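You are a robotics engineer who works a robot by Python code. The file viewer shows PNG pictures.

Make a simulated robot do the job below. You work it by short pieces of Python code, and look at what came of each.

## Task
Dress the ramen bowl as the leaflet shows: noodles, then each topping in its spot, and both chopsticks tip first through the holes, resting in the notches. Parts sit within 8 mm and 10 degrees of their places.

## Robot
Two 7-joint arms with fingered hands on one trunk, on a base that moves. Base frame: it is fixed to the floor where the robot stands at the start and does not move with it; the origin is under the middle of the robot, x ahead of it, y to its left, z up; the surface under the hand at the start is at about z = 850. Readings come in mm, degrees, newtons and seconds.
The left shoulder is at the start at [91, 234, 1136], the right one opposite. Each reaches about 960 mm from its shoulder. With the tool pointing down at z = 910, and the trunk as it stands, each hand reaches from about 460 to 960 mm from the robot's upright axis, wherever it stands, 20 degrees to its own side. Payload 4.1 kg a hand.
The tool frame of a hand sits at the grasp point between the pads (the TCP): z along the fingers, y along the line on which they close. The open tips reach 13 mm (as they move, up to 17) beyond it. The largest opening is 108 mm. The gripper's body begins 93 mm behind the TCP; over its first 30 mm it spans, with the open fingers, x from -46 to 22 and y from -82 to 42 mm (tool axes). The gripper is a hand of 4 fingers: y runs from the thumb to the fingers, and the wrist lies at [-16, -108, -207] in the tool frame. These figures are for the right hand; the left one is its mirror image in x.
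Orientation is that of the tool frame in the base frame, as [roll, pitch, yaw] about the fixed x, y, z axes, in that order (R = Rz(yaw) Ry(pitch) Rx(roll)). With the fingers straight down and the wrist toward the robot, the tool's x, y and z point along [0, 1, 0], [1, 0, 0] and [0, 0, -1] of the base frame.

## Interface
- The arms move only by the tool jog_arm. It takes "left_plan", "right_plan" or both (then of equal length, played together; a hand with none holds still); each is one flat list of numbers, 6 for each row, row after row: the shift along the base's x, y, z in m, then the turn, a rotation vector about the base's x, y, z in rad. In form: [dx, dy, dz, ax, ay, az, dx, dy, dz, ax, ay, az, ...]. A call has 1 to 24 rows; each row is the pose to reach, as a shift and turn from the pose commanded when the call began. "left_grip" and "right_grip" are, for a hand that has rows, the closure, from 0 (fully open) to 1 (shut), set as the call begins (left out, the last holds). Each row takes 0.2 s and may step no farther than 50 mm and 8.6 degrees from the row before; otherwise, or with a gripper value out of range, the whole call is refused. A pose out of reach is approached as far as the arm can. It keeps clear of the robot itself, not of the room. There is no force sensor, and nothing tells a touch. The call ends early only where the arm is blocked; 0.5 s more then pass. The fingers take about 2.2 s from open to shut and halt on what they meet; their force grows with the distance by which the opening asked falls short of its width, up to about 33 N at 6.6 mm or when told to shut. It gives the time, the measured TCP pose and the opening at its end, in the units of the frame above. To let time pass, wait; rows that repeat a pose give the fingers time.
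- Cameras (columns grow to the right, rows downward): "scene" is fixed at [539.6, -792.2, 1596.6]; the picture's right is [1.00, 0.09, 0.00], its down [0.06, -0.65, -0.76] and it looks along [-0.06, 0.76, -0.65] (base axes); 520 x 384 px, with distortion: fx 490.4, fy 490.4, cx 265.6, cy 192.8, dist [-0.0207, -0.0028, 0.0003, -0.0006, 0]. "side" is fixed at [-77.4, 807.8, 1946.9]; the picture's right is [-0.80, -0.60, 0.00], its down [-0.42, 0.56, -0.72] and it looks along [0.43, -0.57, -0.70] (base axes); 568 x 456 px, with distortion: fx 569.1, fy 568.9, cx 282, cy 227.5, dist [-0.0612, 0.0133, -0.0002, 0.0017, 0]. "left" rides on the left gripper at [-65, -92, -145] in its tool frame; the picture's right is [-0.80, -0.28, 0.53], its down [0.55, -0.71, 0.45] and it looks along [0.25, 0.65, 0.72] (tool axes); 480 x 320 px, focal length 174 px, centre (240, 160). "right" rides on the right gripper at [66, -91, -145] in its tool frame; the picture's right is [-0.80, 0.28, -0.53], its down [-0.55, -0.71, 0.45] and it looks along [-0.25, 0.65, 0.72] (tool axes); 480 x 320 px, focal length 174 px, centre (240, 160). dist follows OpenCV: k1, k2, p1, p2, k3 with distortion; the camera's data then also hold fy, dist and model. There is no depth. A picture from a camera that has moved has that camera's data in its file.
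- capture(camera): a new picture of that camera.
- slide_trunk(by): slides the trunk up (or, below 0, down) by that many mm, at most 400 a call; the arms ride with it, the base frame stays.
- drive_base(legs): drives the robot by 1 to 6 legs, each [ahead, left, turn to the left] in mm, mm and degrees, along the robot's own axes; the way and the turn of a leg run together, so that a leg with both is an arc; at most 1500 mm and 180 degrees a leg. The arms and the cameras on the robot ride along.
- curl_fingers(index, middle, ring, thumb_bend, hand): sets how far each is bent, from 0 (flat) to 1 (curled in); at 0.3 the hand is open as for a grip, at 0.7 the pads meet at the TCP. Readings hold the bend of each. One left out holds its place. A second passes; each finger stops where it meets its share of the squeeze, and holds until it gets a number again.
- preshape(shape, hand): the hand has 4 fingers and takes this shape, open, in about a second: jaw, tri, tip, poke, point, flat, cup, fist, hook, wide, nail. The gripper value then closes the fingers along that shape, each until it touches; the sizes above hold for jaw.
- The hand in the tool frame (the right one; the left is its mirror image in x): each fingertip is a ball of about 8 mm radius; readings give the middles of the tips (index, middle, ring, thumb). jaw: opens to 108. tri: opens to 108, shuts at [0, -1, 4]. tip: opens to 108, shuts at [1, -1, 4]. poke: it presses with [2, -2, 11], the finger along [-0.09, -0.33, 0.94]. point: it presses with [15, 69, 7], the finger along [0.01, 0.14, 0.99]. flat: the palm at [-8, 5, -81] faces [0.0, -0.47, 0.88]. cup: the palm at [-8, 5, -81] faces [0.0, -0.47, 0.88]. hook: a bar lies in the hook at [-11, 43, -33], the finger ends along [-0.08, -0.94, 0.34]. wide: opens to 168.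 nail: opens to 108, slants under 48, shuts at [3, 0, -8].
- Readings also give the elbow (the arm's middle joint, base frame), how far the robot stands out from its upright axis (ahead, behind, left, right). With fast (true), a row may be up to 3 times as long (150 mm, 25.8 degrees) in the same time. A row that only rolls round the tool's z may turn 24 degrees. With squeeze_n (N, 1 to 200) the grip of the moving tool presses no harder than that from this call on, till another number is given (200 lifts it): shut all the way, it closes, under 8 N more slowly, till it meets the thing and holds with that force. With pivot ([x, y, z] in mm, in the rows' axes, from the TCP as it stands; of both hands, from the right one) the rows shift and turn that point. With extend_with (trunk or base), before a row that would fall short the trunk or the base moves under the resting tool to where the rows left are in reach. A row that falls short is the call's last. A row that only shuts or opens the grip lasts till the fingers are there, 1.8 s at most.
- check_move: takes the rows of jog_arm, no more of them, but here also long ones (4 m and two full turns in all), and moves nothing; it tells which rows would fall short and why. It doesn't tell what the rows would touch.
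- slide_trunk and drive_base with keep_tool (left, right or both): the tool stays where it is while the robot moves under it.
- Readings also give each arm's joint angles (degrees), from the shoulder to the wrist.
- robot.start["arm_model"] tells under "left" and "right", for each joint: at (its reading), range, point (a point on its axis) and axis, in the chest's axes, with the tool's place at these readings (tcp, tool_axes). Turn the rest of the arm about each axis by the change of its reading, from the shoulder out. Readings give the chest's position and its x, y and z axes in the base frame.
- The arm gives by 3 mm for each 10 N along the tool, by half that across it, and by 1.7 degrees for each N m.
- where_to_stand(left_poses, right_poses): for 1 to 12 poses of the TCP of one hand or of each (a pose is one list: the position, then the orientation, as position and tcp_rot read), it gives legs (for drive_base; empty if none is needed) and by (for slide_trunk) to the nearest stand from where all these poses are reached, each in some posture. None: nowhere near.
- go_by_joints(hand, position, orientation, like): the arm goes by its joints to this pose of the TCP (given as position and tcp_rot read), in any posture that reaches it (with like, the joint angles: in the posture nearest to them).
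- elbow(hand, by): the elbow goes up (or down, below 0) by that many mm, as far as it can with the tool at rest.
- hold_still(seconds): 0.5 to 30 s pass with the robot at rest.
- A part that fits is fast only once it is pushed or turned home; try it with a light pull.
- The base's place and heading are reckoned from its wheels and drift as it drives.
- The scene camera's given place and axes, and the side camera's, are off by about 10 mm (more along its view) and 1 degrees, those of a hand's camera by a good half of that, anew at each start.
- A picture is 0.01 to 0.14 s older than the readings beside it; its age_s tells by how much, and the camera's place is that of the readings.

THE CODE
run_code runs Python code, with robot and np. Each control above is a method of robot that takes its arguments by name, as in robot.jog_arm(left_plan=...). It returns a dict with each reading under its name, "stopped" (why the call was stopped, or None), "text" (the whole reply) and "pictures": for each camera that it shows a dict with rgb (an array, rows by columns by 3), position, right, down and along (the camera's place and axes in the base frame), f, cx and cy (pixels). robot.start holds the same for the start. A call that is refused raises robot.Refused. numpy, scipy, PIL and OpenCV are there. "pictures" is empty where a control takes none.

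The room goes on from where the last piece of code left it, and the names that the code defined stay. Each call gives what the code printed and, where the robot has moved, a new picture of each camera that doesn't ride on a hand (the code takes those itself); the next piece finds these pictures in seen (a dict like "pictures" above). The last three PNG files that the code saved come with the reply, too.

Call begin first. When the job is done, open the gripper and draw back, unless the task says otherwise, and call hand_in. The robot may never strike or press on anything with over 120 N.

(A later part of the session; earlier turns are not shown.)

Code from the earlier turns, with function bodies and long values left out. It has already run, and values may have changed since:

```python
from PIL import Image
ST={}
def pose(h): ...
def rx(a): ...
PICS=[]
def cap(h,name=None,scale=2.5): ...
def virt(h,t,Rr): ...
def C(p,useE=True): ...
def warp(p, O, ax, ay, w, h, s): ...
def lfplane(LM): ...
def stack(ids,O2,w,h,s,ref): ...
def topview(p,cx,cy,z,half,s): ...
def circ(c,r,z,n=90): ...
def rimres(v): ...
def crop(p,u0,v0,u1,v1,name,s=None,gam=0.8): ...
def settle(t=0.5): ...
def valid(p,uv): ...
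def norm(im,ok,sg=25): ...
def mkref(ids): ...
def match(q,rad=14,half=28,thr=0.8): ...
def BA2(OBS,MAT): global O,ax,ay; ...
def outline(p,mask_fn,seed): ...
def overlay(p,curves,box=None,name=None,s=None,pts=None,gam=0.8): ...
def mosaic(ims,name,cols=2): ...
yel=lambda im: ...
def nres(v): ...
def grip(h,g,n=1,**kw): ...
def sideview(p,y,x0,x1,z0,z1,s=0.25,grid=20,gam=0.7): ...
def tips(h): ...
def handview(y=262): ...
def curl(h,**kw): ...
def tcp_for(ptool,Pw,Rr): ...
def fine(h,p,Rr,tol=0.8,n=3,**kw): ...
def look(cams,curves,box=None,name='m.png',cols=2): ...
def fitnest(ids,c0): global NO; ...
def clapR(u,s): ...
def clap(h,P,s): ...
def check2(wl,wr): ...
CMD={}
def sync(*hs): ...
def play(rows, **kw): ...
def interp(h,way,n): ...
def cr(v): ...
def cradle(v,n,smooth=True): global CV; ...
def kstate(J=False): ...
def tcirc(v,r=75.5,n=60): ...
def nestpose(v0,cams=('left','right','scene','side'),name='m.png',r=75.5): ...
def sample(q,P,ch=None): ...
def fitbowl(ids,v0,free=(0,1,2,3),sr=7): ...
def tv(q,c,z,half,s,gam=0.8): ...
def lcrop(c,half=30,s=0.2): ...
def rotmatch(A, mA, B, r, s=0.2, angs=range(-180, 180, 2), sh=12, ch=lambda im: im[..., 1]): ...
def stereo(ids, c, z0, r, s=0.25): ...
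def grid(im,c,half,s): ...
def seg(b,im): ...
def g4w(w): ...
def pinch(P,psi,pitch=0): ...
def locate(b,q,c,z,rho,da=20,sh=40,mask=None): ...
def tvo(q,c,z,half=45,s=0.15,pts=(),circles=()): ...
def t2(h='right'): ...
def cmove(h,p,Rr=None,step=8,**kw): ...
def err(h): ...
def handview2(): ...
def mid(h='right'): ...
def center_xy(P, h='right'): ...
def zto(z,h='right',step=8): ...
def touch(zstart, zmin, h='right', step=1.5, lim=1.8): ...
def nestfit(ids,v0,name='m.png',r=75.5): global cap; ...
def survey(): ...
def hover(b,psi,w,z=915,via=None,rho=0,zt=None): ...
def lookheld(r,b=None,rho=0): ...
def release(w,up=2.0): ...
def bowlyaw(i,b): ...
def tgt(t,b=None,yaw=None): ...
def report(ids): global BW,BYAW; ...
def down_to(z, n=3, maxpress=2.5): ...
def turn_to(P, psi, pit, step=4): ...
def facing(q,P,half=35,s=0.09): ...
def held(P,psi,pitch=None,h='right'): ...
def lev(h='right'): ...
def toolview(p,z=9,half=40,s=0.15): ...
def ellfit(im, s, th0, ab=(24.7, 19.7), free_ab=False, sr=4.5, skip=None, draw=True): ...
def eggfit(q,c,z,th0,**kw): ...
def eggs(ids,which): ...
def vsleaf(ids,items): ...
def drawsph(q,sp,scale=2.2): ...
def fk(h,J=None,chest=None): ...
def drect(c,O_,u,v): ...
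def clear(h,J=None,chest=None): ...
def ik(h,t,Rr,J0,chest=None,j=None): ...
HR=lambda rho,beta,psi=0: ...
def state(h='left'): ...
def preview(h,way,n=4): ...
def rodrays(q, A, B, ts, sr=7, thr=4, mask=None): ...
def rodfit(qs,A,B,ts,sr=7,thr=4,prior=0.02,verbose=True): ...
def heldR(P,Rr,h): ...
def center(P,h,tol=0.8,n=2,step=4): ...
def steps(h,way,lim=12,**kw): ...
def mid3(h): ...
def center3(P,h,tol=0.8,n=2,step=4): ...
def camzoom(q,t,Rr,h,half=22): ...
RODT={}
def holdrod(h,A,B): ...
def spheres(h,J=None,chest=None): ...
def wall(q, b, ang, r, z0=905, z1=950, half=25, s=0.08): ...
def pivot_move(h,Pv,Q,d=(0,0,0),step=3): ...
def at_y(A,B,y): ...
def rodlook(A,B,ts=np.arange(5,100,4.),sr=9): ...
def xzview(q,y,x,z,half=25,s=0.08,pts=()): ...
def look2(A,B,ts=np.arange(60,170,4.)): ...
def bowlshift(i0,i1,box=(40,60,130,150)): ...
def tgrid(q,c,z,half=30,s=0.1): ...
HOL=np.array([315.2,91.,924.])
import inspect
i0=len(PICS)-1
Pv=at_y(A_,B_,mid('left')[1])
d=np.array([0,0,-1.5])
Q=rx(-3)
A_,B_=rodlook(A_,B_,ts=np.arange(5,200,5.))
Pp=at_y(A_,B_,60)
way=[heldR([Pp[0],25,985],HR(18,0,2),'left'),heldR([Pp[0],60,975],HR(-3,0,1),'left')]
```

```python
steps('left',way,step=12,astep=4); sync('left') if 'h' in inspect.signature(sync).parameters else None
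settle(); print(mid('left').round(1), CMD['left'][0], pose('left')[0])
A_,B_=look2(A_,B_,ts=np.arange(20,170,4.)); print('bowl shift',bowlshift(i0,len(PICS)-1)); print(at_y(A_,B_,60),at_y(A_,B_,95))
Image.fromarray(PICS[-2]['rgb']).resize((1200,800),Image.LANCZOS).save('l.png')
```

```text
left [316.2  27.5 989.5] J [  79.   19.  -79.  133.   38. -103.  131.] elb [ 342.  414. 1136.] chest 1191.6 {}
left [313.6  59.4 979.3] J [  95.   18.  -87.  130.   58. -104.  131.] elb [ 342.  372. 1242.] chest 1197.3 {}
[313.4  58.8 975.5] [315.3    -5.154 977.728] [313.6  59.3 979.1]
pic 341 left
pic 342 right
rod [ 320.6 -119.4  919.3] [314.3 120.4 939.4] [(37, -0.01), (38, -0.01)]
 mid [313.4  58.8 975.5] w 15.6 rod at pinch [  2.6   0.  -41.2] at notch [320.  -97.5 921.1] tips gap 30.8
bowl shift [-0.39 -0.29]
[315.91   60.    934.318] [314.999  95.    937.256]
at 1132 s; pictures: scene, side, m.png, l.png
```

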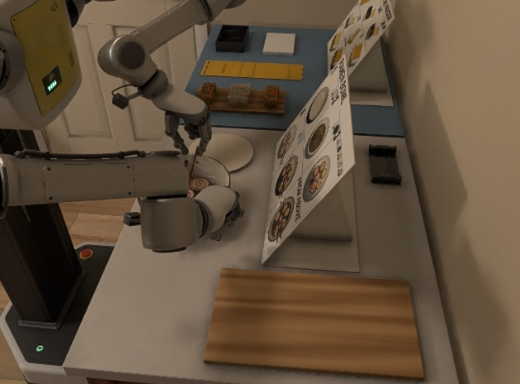

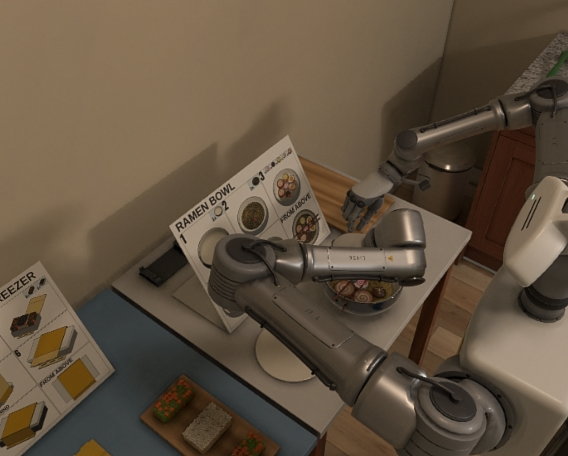

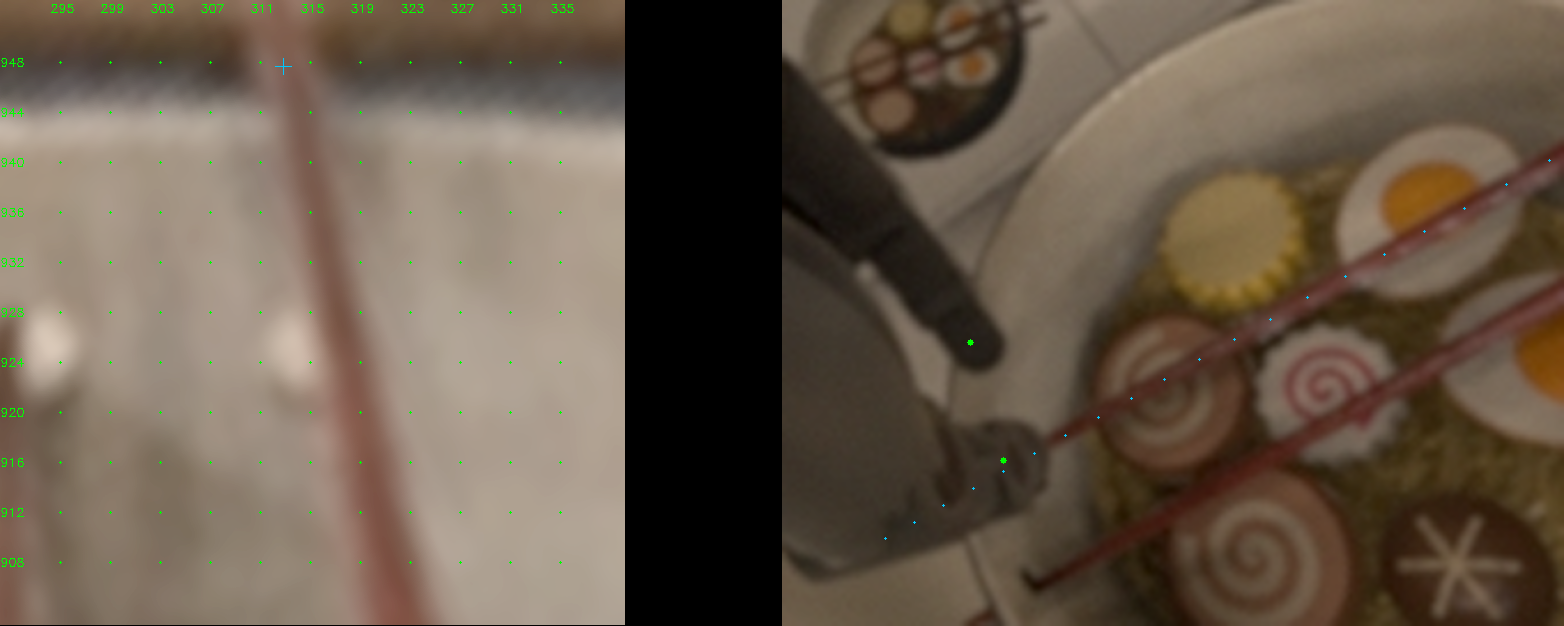

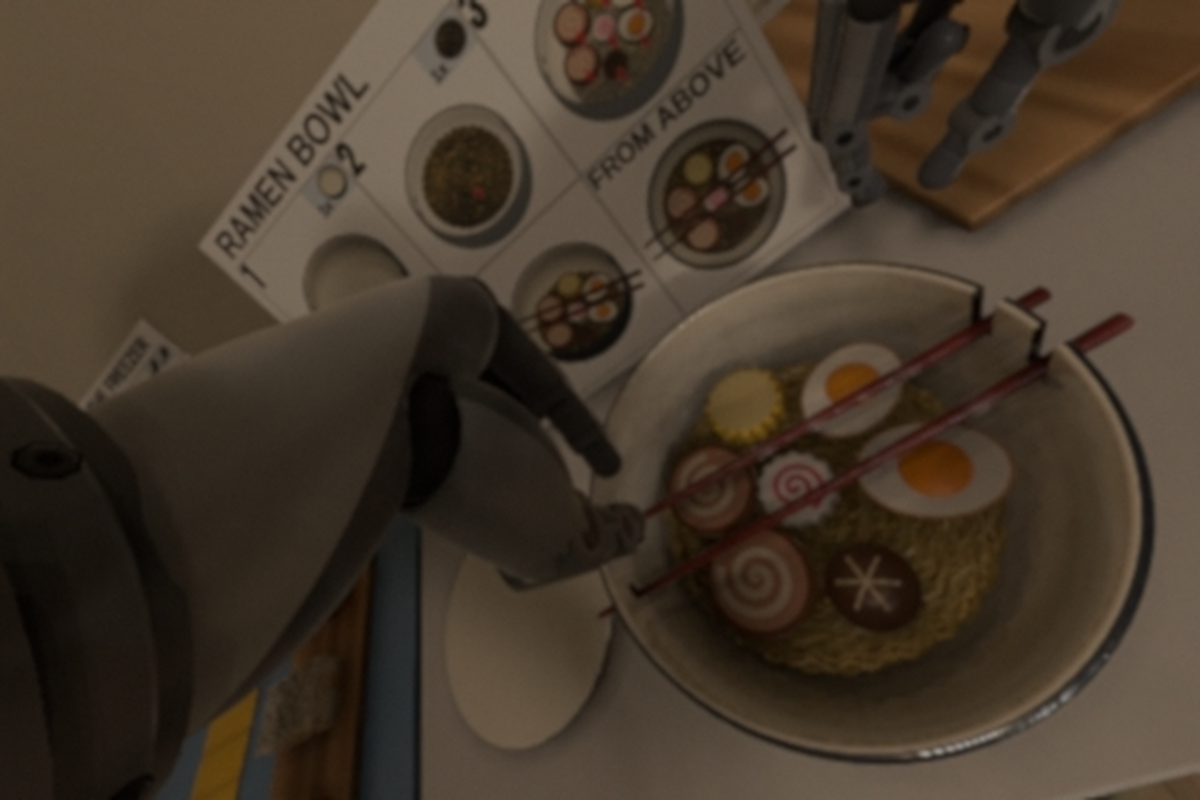

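```python
sync('left')
A_=np.array([320.5,-119.5,919.7]); B_=np.array([313.4,119.5,948.6]); Pp=at_y(A_,B_,60); print(Pp)
center([314.5,60,954],'left',n=2,step=4)
def look3(A,B):
    pl=cap('left'); pr=cap('right'); M=mid('left'); T=t2('left'); P=at_y(A,B,M[1])
    print('mid',M.round(1),'w',ST['left_width'],'tips',T.round(1).tolist(),'bowl',bowlshift(i0,len(PICS)-1))
    mosaic([xzview(C(pr),M[1],P[0],P[2]+4,pts=[P,T[0],T[1]]),overlay(C(pl),[T,np.linspace(A,B,25)],box=(200,110,370,246),s=4.6)],'m.png')
look3(A_,B_)
```

```text
[315.168  60.    941.405]
pic 343 left
pic 344 right
mid [314.2  59.9 954.1] w 15.6 tips [[329.5, 59.4, 953.7], [298.8, 60.5, 954.5]] bowl [-0.38 -0.26]
at 1135 s; pictures: scene, side, m.png
```

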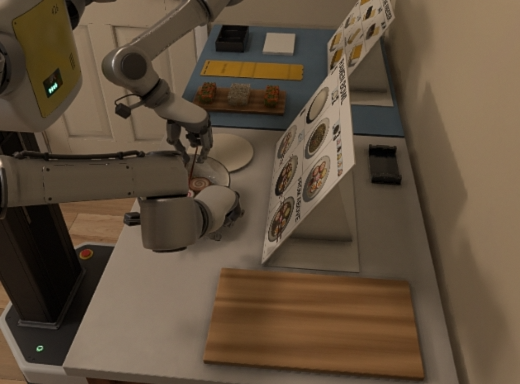

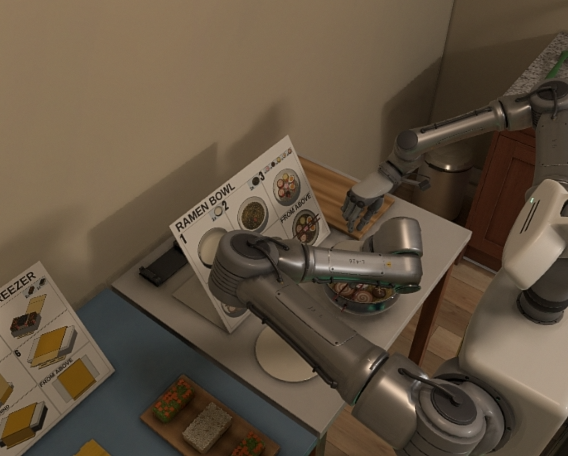

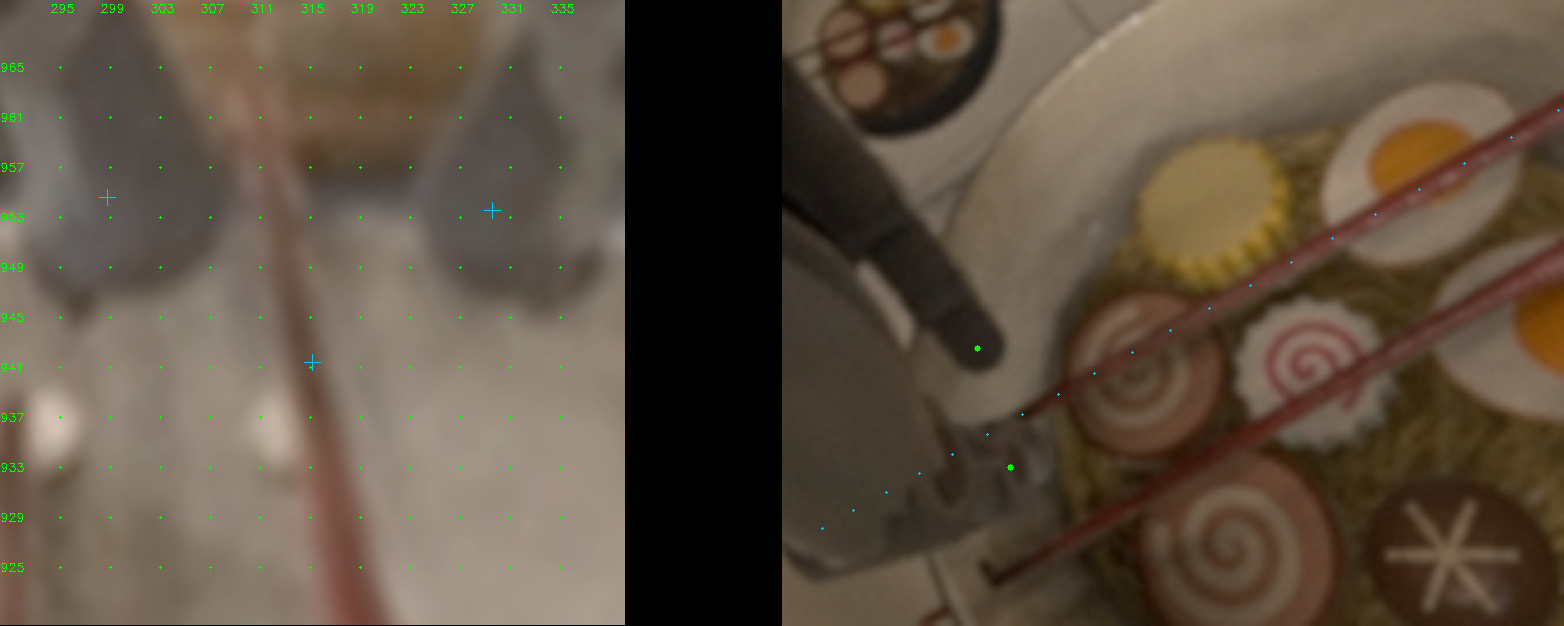

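```python
center([313.3,60,942.2],'left',n=3,tol=0.6,step=3)
look3(A_,B_)
```

```text
pic 345 left
pic 346 right
mid [312.5  60.3 943.5] w 15.6 tips [[327.8, 59.8, 943.1], [297.1, 60.9, 943.9]] bowl [-0.44 -0.35]
at 1139 s; pictures: scene, side, m.png
```

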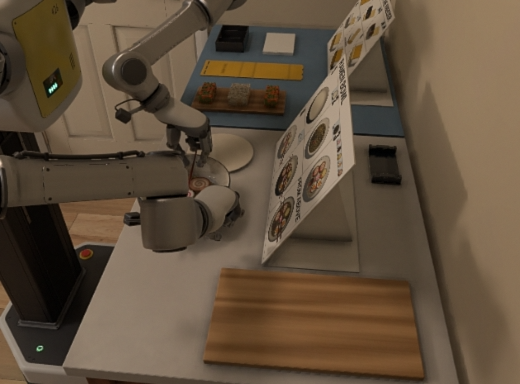

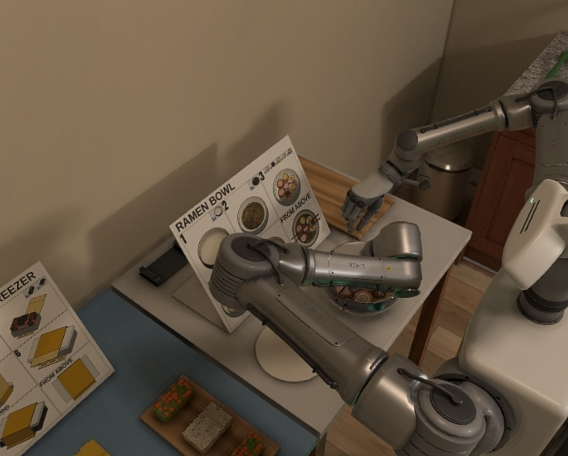

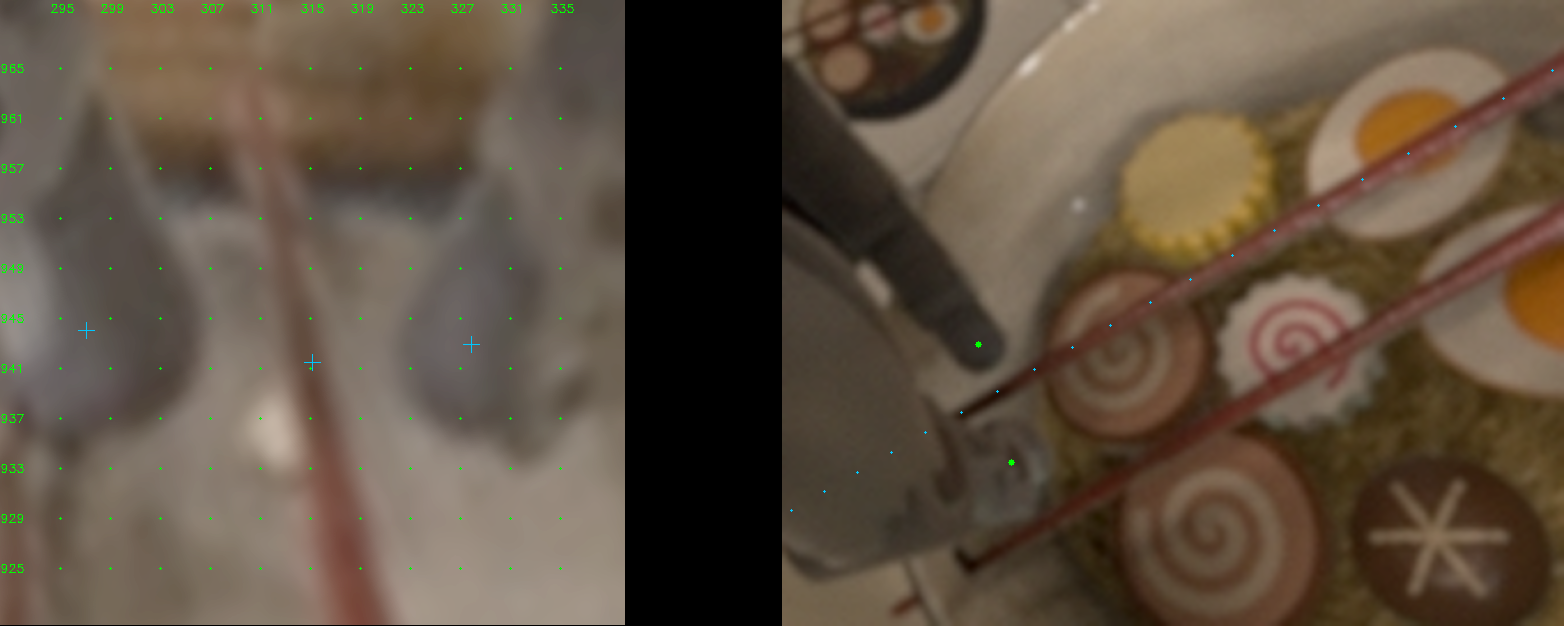

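```python
cmove('left',CMD['left'][0]+[0.3,0,-0.7],step=1); settle(); print(mid('left').round(1))
grip('left',1.0,n=6,squeeze_n=3); settle()
look3(A_,B_); print(np.linalg.norm(np.diff(t2('left'),axis=0)))
```

```text
[313.7  59.9 941.5]
left grip 1.0 w 0.0 [0.69, 0.96, 0.98, 0.69] [[-1.8, 6.3, 5.2], [9.4, -4.2, -57.6], [27.2, -7.6, -64.5], [-0.8, -9.7, 2.6]] 
pic 347 left
pic 348 right
mid [312.2  59.3 941.1] w 0.0 tips [[320.2, 59.0, 939.8], [304.2, 59.6, 942.4]] bowl [-0.4  -0.32]
16.24068964052941
at 1142 s; pictures: scene, side, m.png
```

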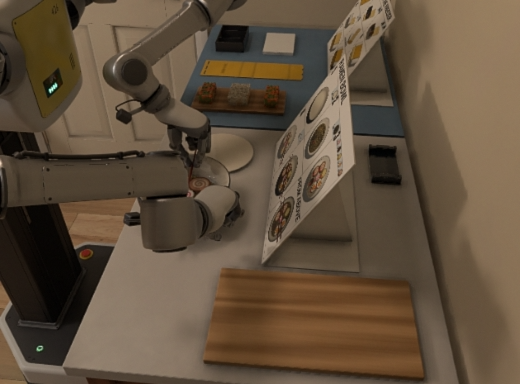

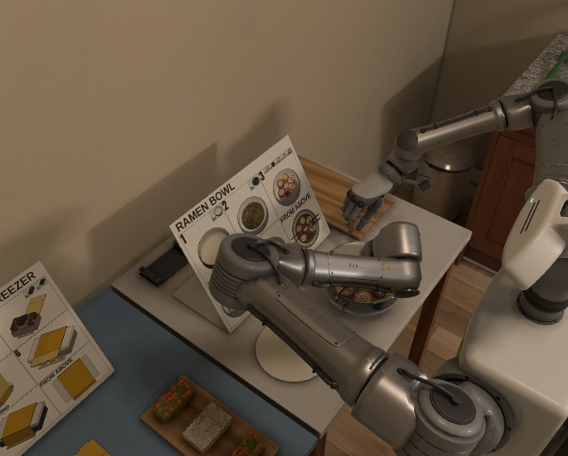

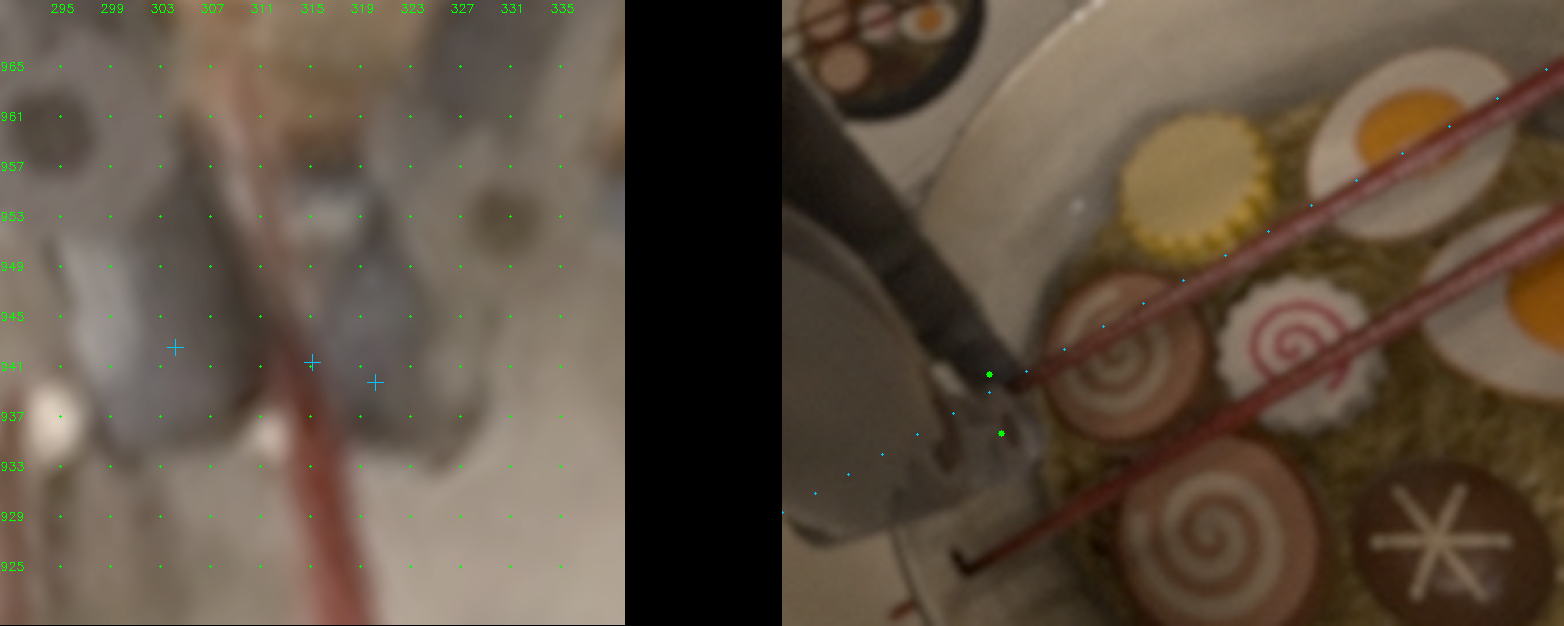

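```python
M0=mid('left'); A0,B0=A_.copy(),B_.copy()
cmove('left',CMD['left'][0]+[0.5,0,3],step=1.5); cmove('left',CMD['left'][0]+[0.5,-18,-1],step=3); settle()
def model():
    M=mid('left'); Pn=np.array([320,-96.,922.3]); P=M+[1.6,0,0]; u=(P-Pn)/np.linalg.norm(P-Pn); return P-u*LH,P+u*LT
LH=np.linalg.norm(at_y(A0,B0,M0[1])-A0); LT=np.linalg.norm(B0-at_y(A0,B0,M0[1])); print(LH,LT)
A_,B_=model(); print(A_.round(1),B_.round(1))
look3(A_,B_); print(np.linalg.norm(np.diff(t2('left'),axis=0)))
Image.fromarray(tgrid(C(PICS[-1]),[318,-125],A_[2]+1,half=35)).save('t.png')
```

```text
180.16155980767599 60.68407540292939
[ 321.3 -136.3  916.1] [313.6 101.6 952.9]
pic 349 left
pic 350 right
mid [313.9  41.7 943.6] w 0.0 tips [[321.9, 41.4, 942.3], [305.9, 42.0, 944.9]] bowl [-0.08  0.07]
16.24068964052941
at 1145 s; pictures: scene, side, m.png, t.png
```

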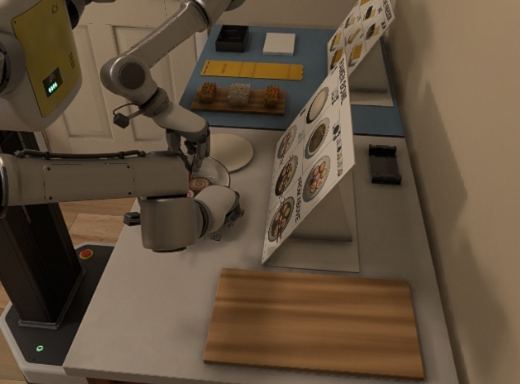

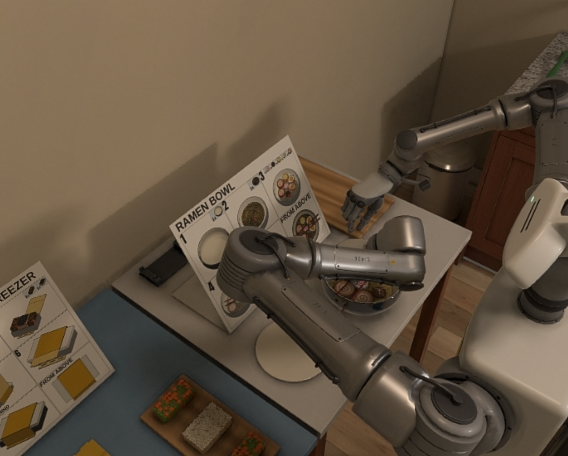

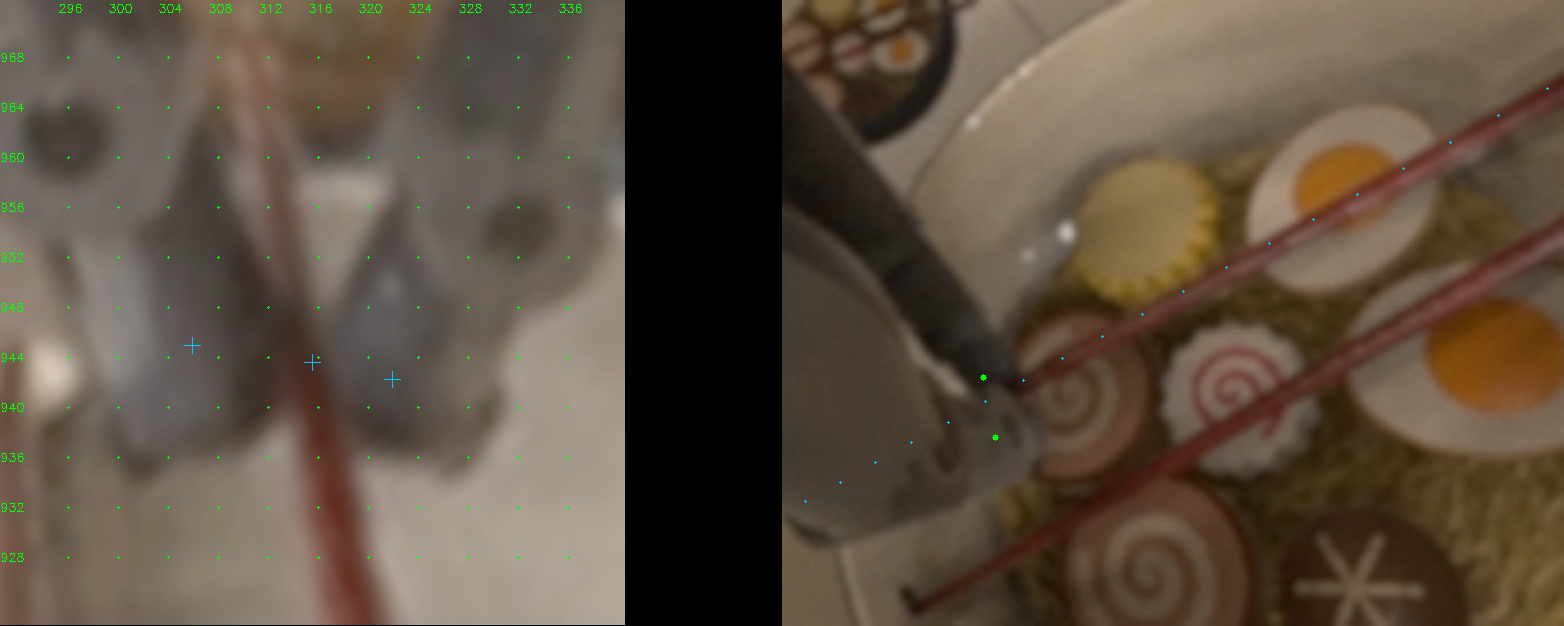

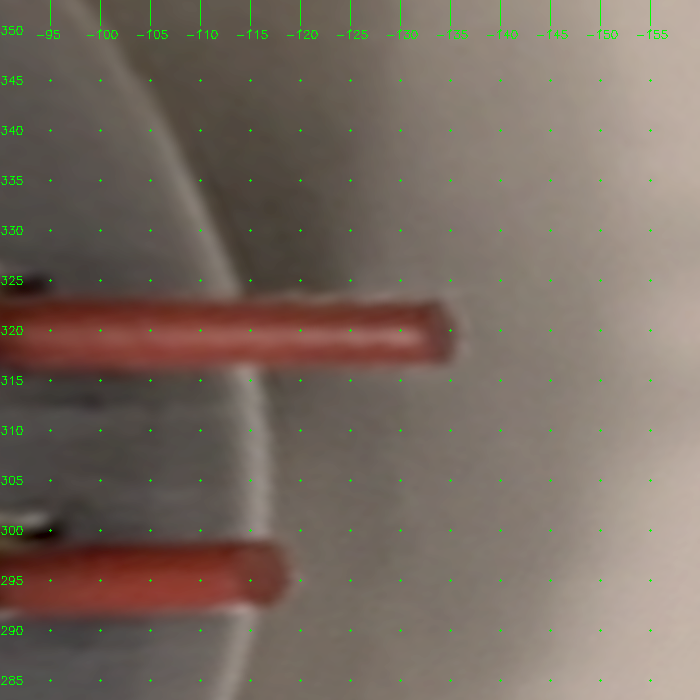

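```python
cmove('left',CMD['left'][0]+[0.7,-20,-2],step=3); settle()
cmove('left',CMD['left'][0]+[0.3,0,-8],step=2); settle()
A_,B_=model(); print(A_.round(1),B_.round(1))
def look4():
    global A_,B_
    A_,B_=model(); pl=cap('left'); pr=cap('right'); M=mid('left'); T=t2('left')
    print('mid',M.round(1),'w',ST['left_width'],'gap',np.linalg.norm(T[0]-T[1]).round(1),'model',A_.round(1),B_.round(1),'bowl',bowlshift(i0,len(PICS)-1))
    mosaic([xzview(C(pr),HOL[1],HOL[0],HOL[2]+4,pts=[B_,M+[1.6,0,0]]),overlay(C(pl),[T,np.linspace(A_,B_,25)],box=(200,110,370,246),s=4.6)],'m.png')
    mosaic([tgrid(C(pr),[312,-130],A_[2]+1,half=35),np.array(Image.fromarray(PICS[-1]['rgb'][20:120,130:230]).resize((700,700),Image.LANCZOS))],'t.png')
look4()
```

```text
[ 322.1 -157.3  917.2] [313.9  82.6 937.1]
pic 351 left
pic 352 right
mid [314.3  22.2 932.1] w 0.0 gap 16.9 model [ 322.1 -157.3  917.2] [313.9  82.6 937.1] bowl [-0.5  -0.38]
at 1150 s; pictures: scene, side, m.png, t.png
```

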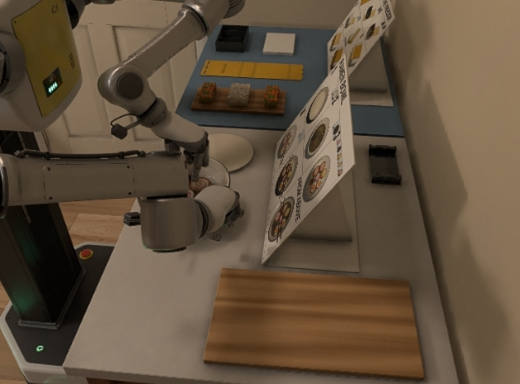

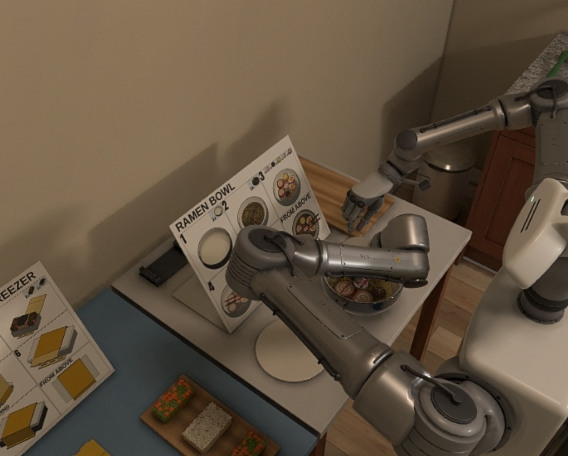

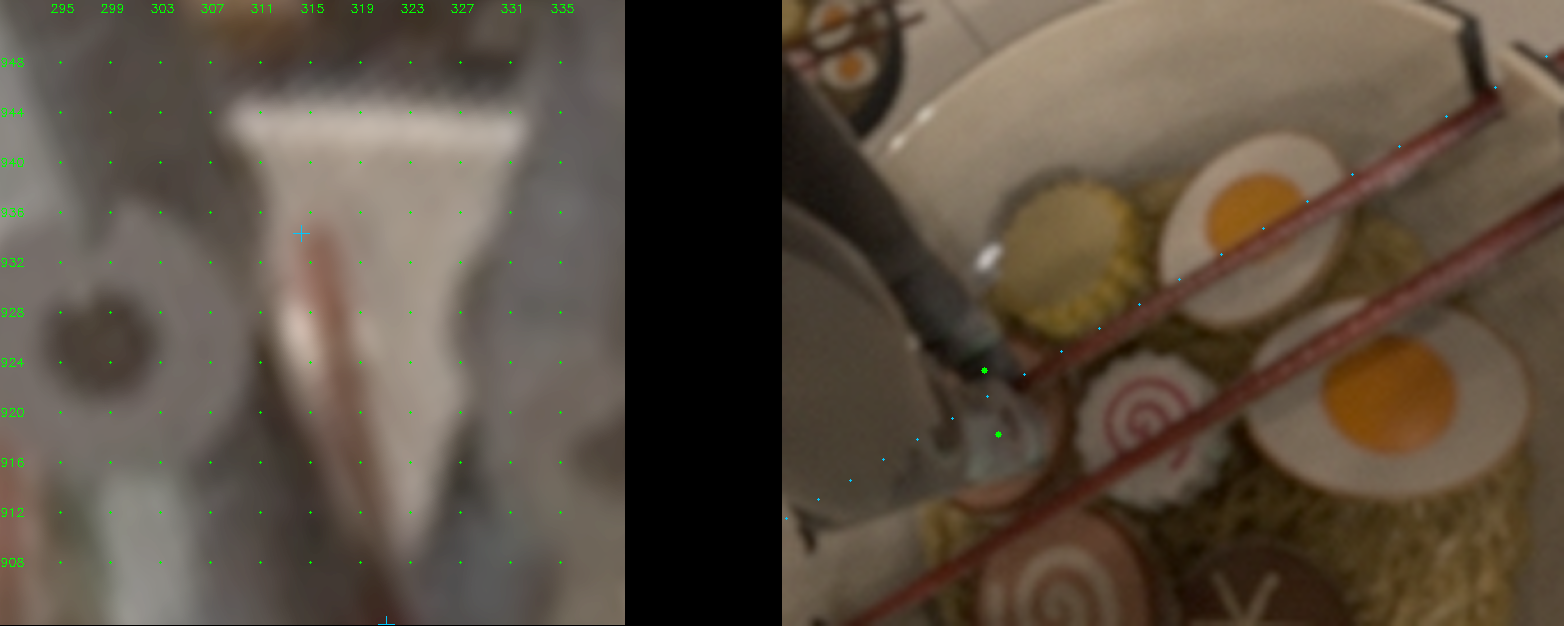

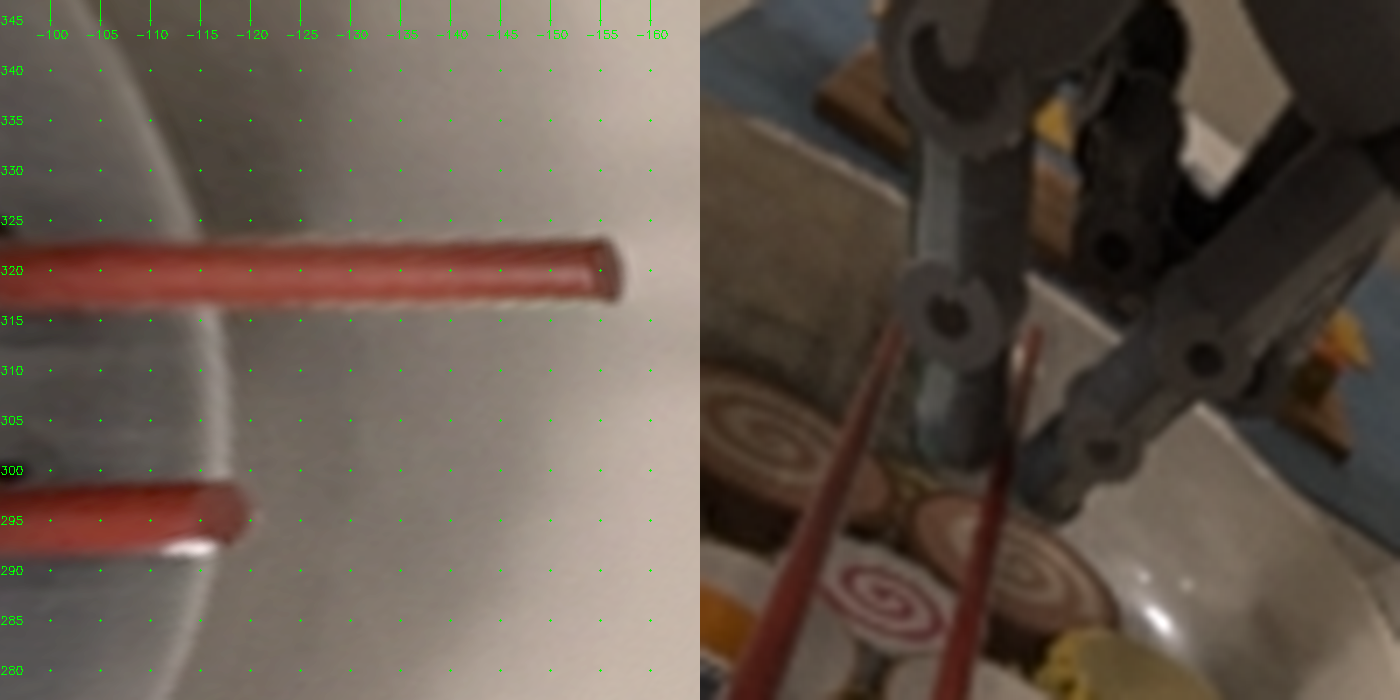

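```python
cmove('left',CMD['left'][0]+[0.3,0,-7.5],step=1.5); settle()
look4()
```

```text
pic 353 left
pic 354 right
mid [315.8  21.5 926.1] w 0.0 gap 16.9 model [ 321.4 -158.6  920.3] [316.1  82.1 928. ] bowl [-0.48 -0.35]
at 1152 s; pictures: scene, side, m.png, t.png
```

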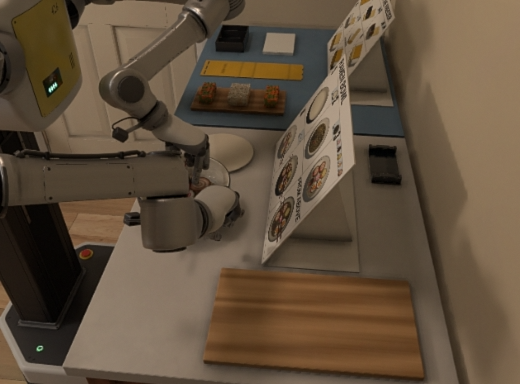

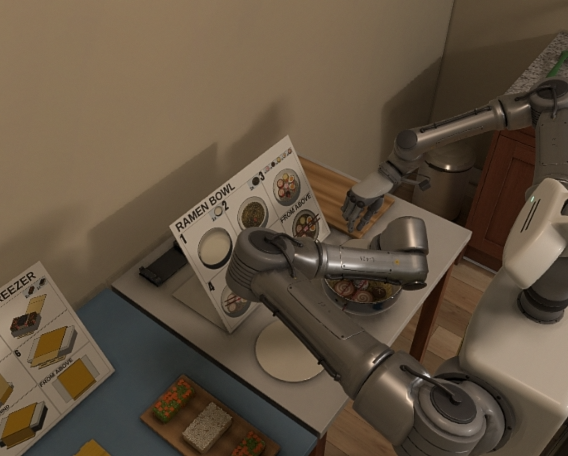

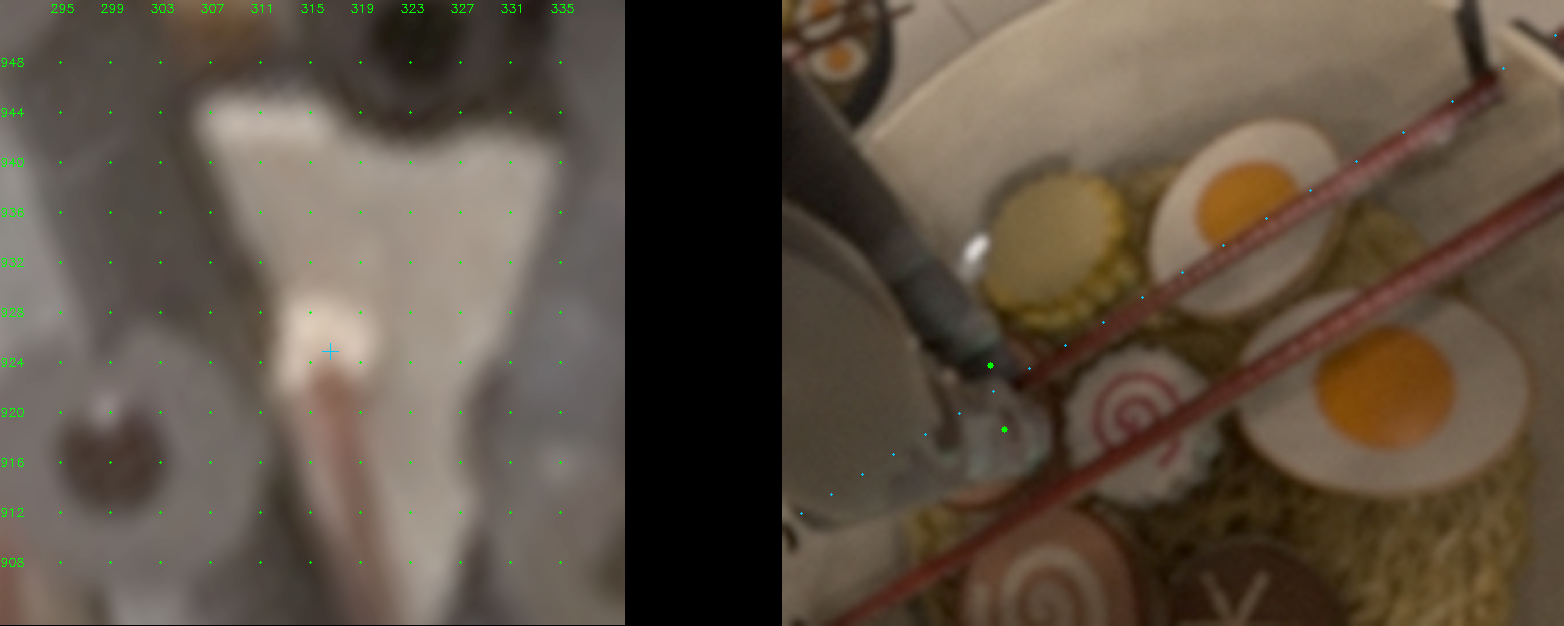

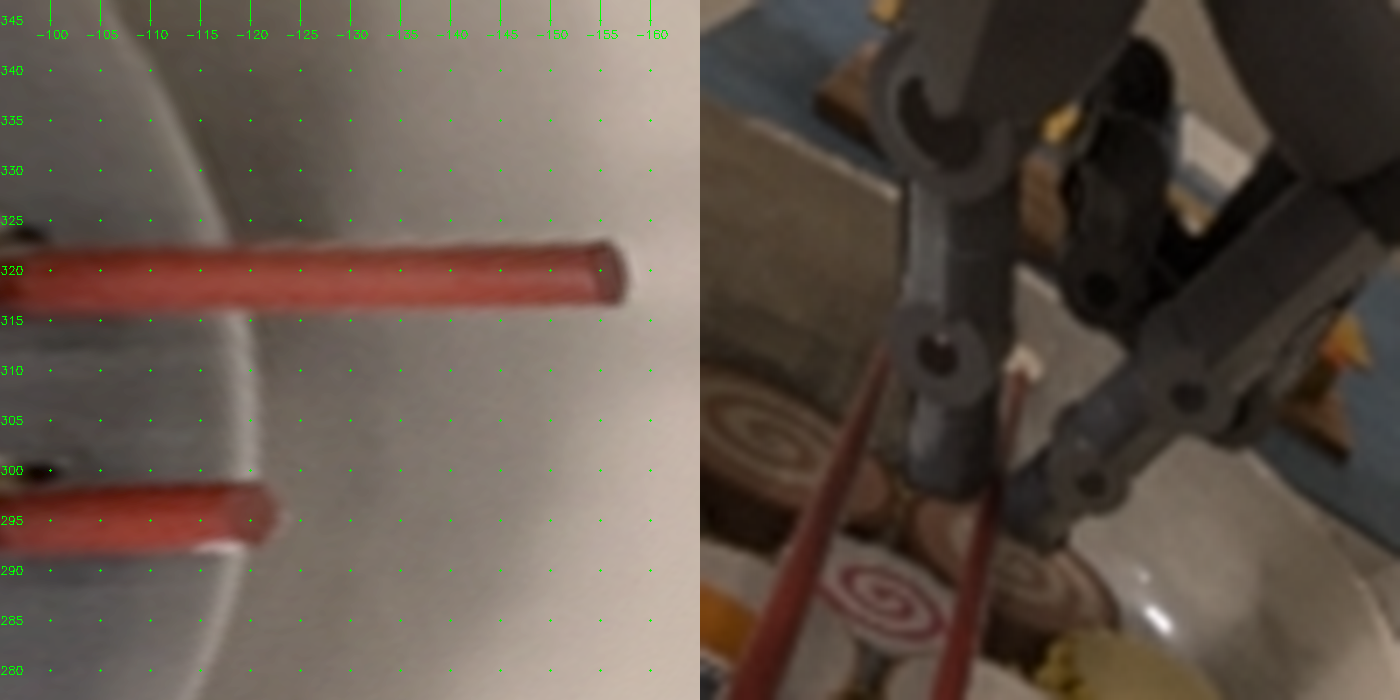

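```python
cmove('left',CMD['left'][0]+[-0.3,6,0],step=1.2); settle()
look4()
```

```text
pic 355 left
pic 356 right
mid [313.4  28.3 924.6] w 0.0 gap 16.9 model [ 322.2 -151.7  921.3] [312.6  88.9 925.7] bowl [-0.47 -0.47]
at 1154 s; pictures: scene, side, m.png, t.png
```

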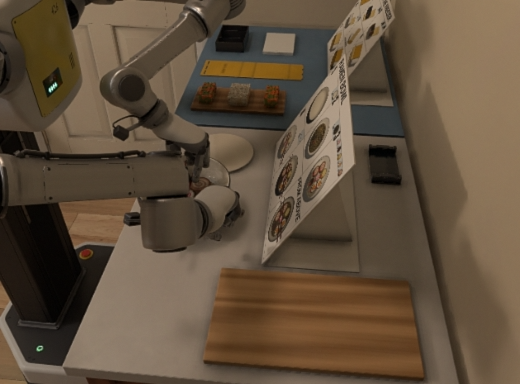

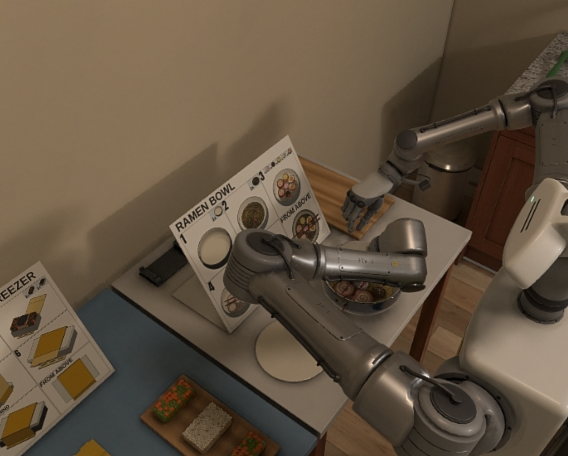

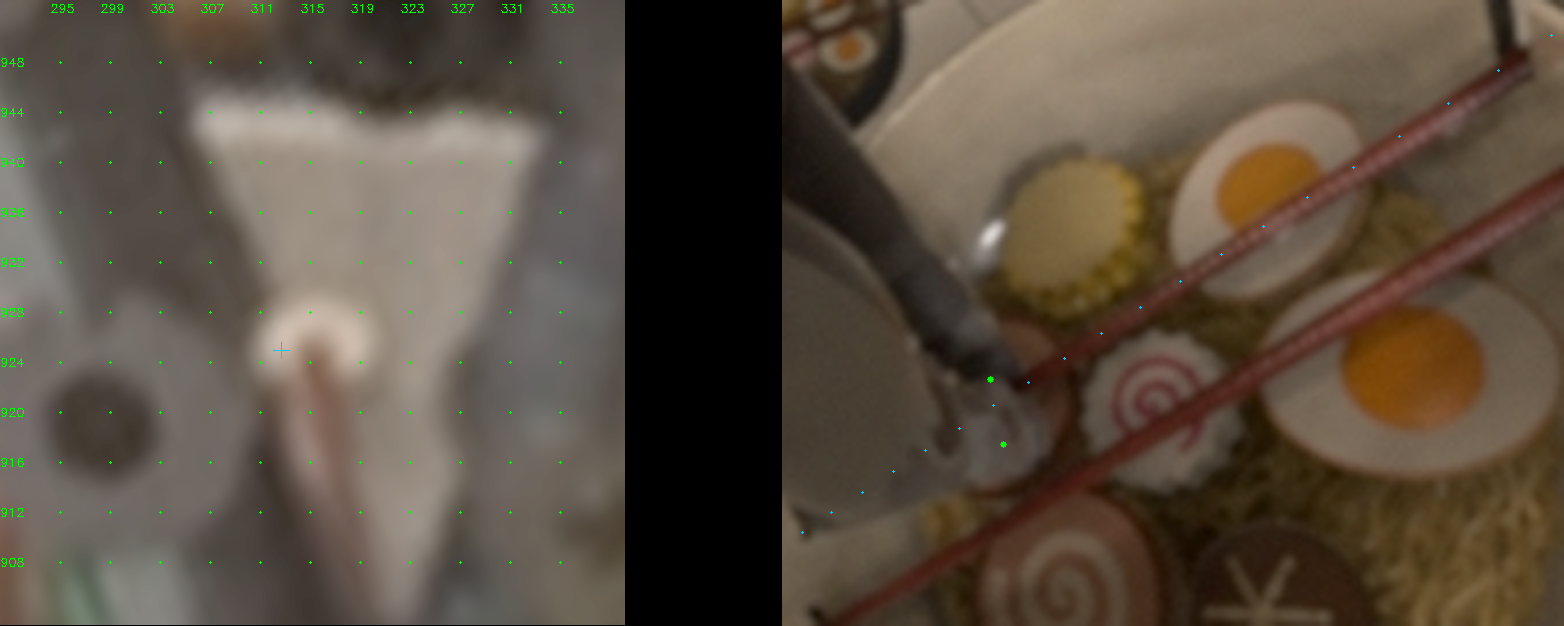

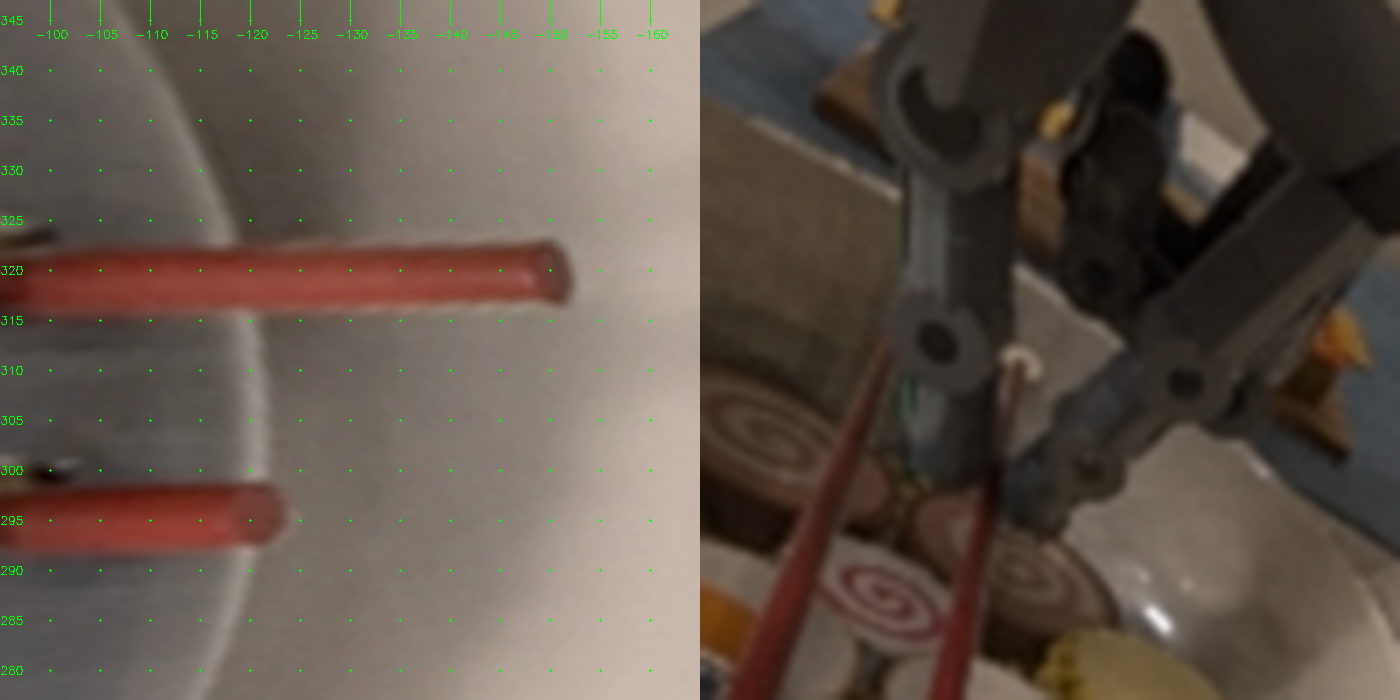

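```python
i1=len(PICS)-1
cmove('left',CMD['left'][0]+[-0.2,9,0],step=1.2); settle()
look4(); print(bowlshift(i1,len(PICS)-1))
```

```text
pic 357 left
pic 358 right
mid [313.5  36.2 925. ] w 0.0 gap 16.9 model [ 321.8 -143.8  921.3] [312.9  96.8 926.2] bowl [-0.53 -0.48]
[ 0.   -0.05]
at 1156 s; pictures: scene, side, m.png, t.png
```

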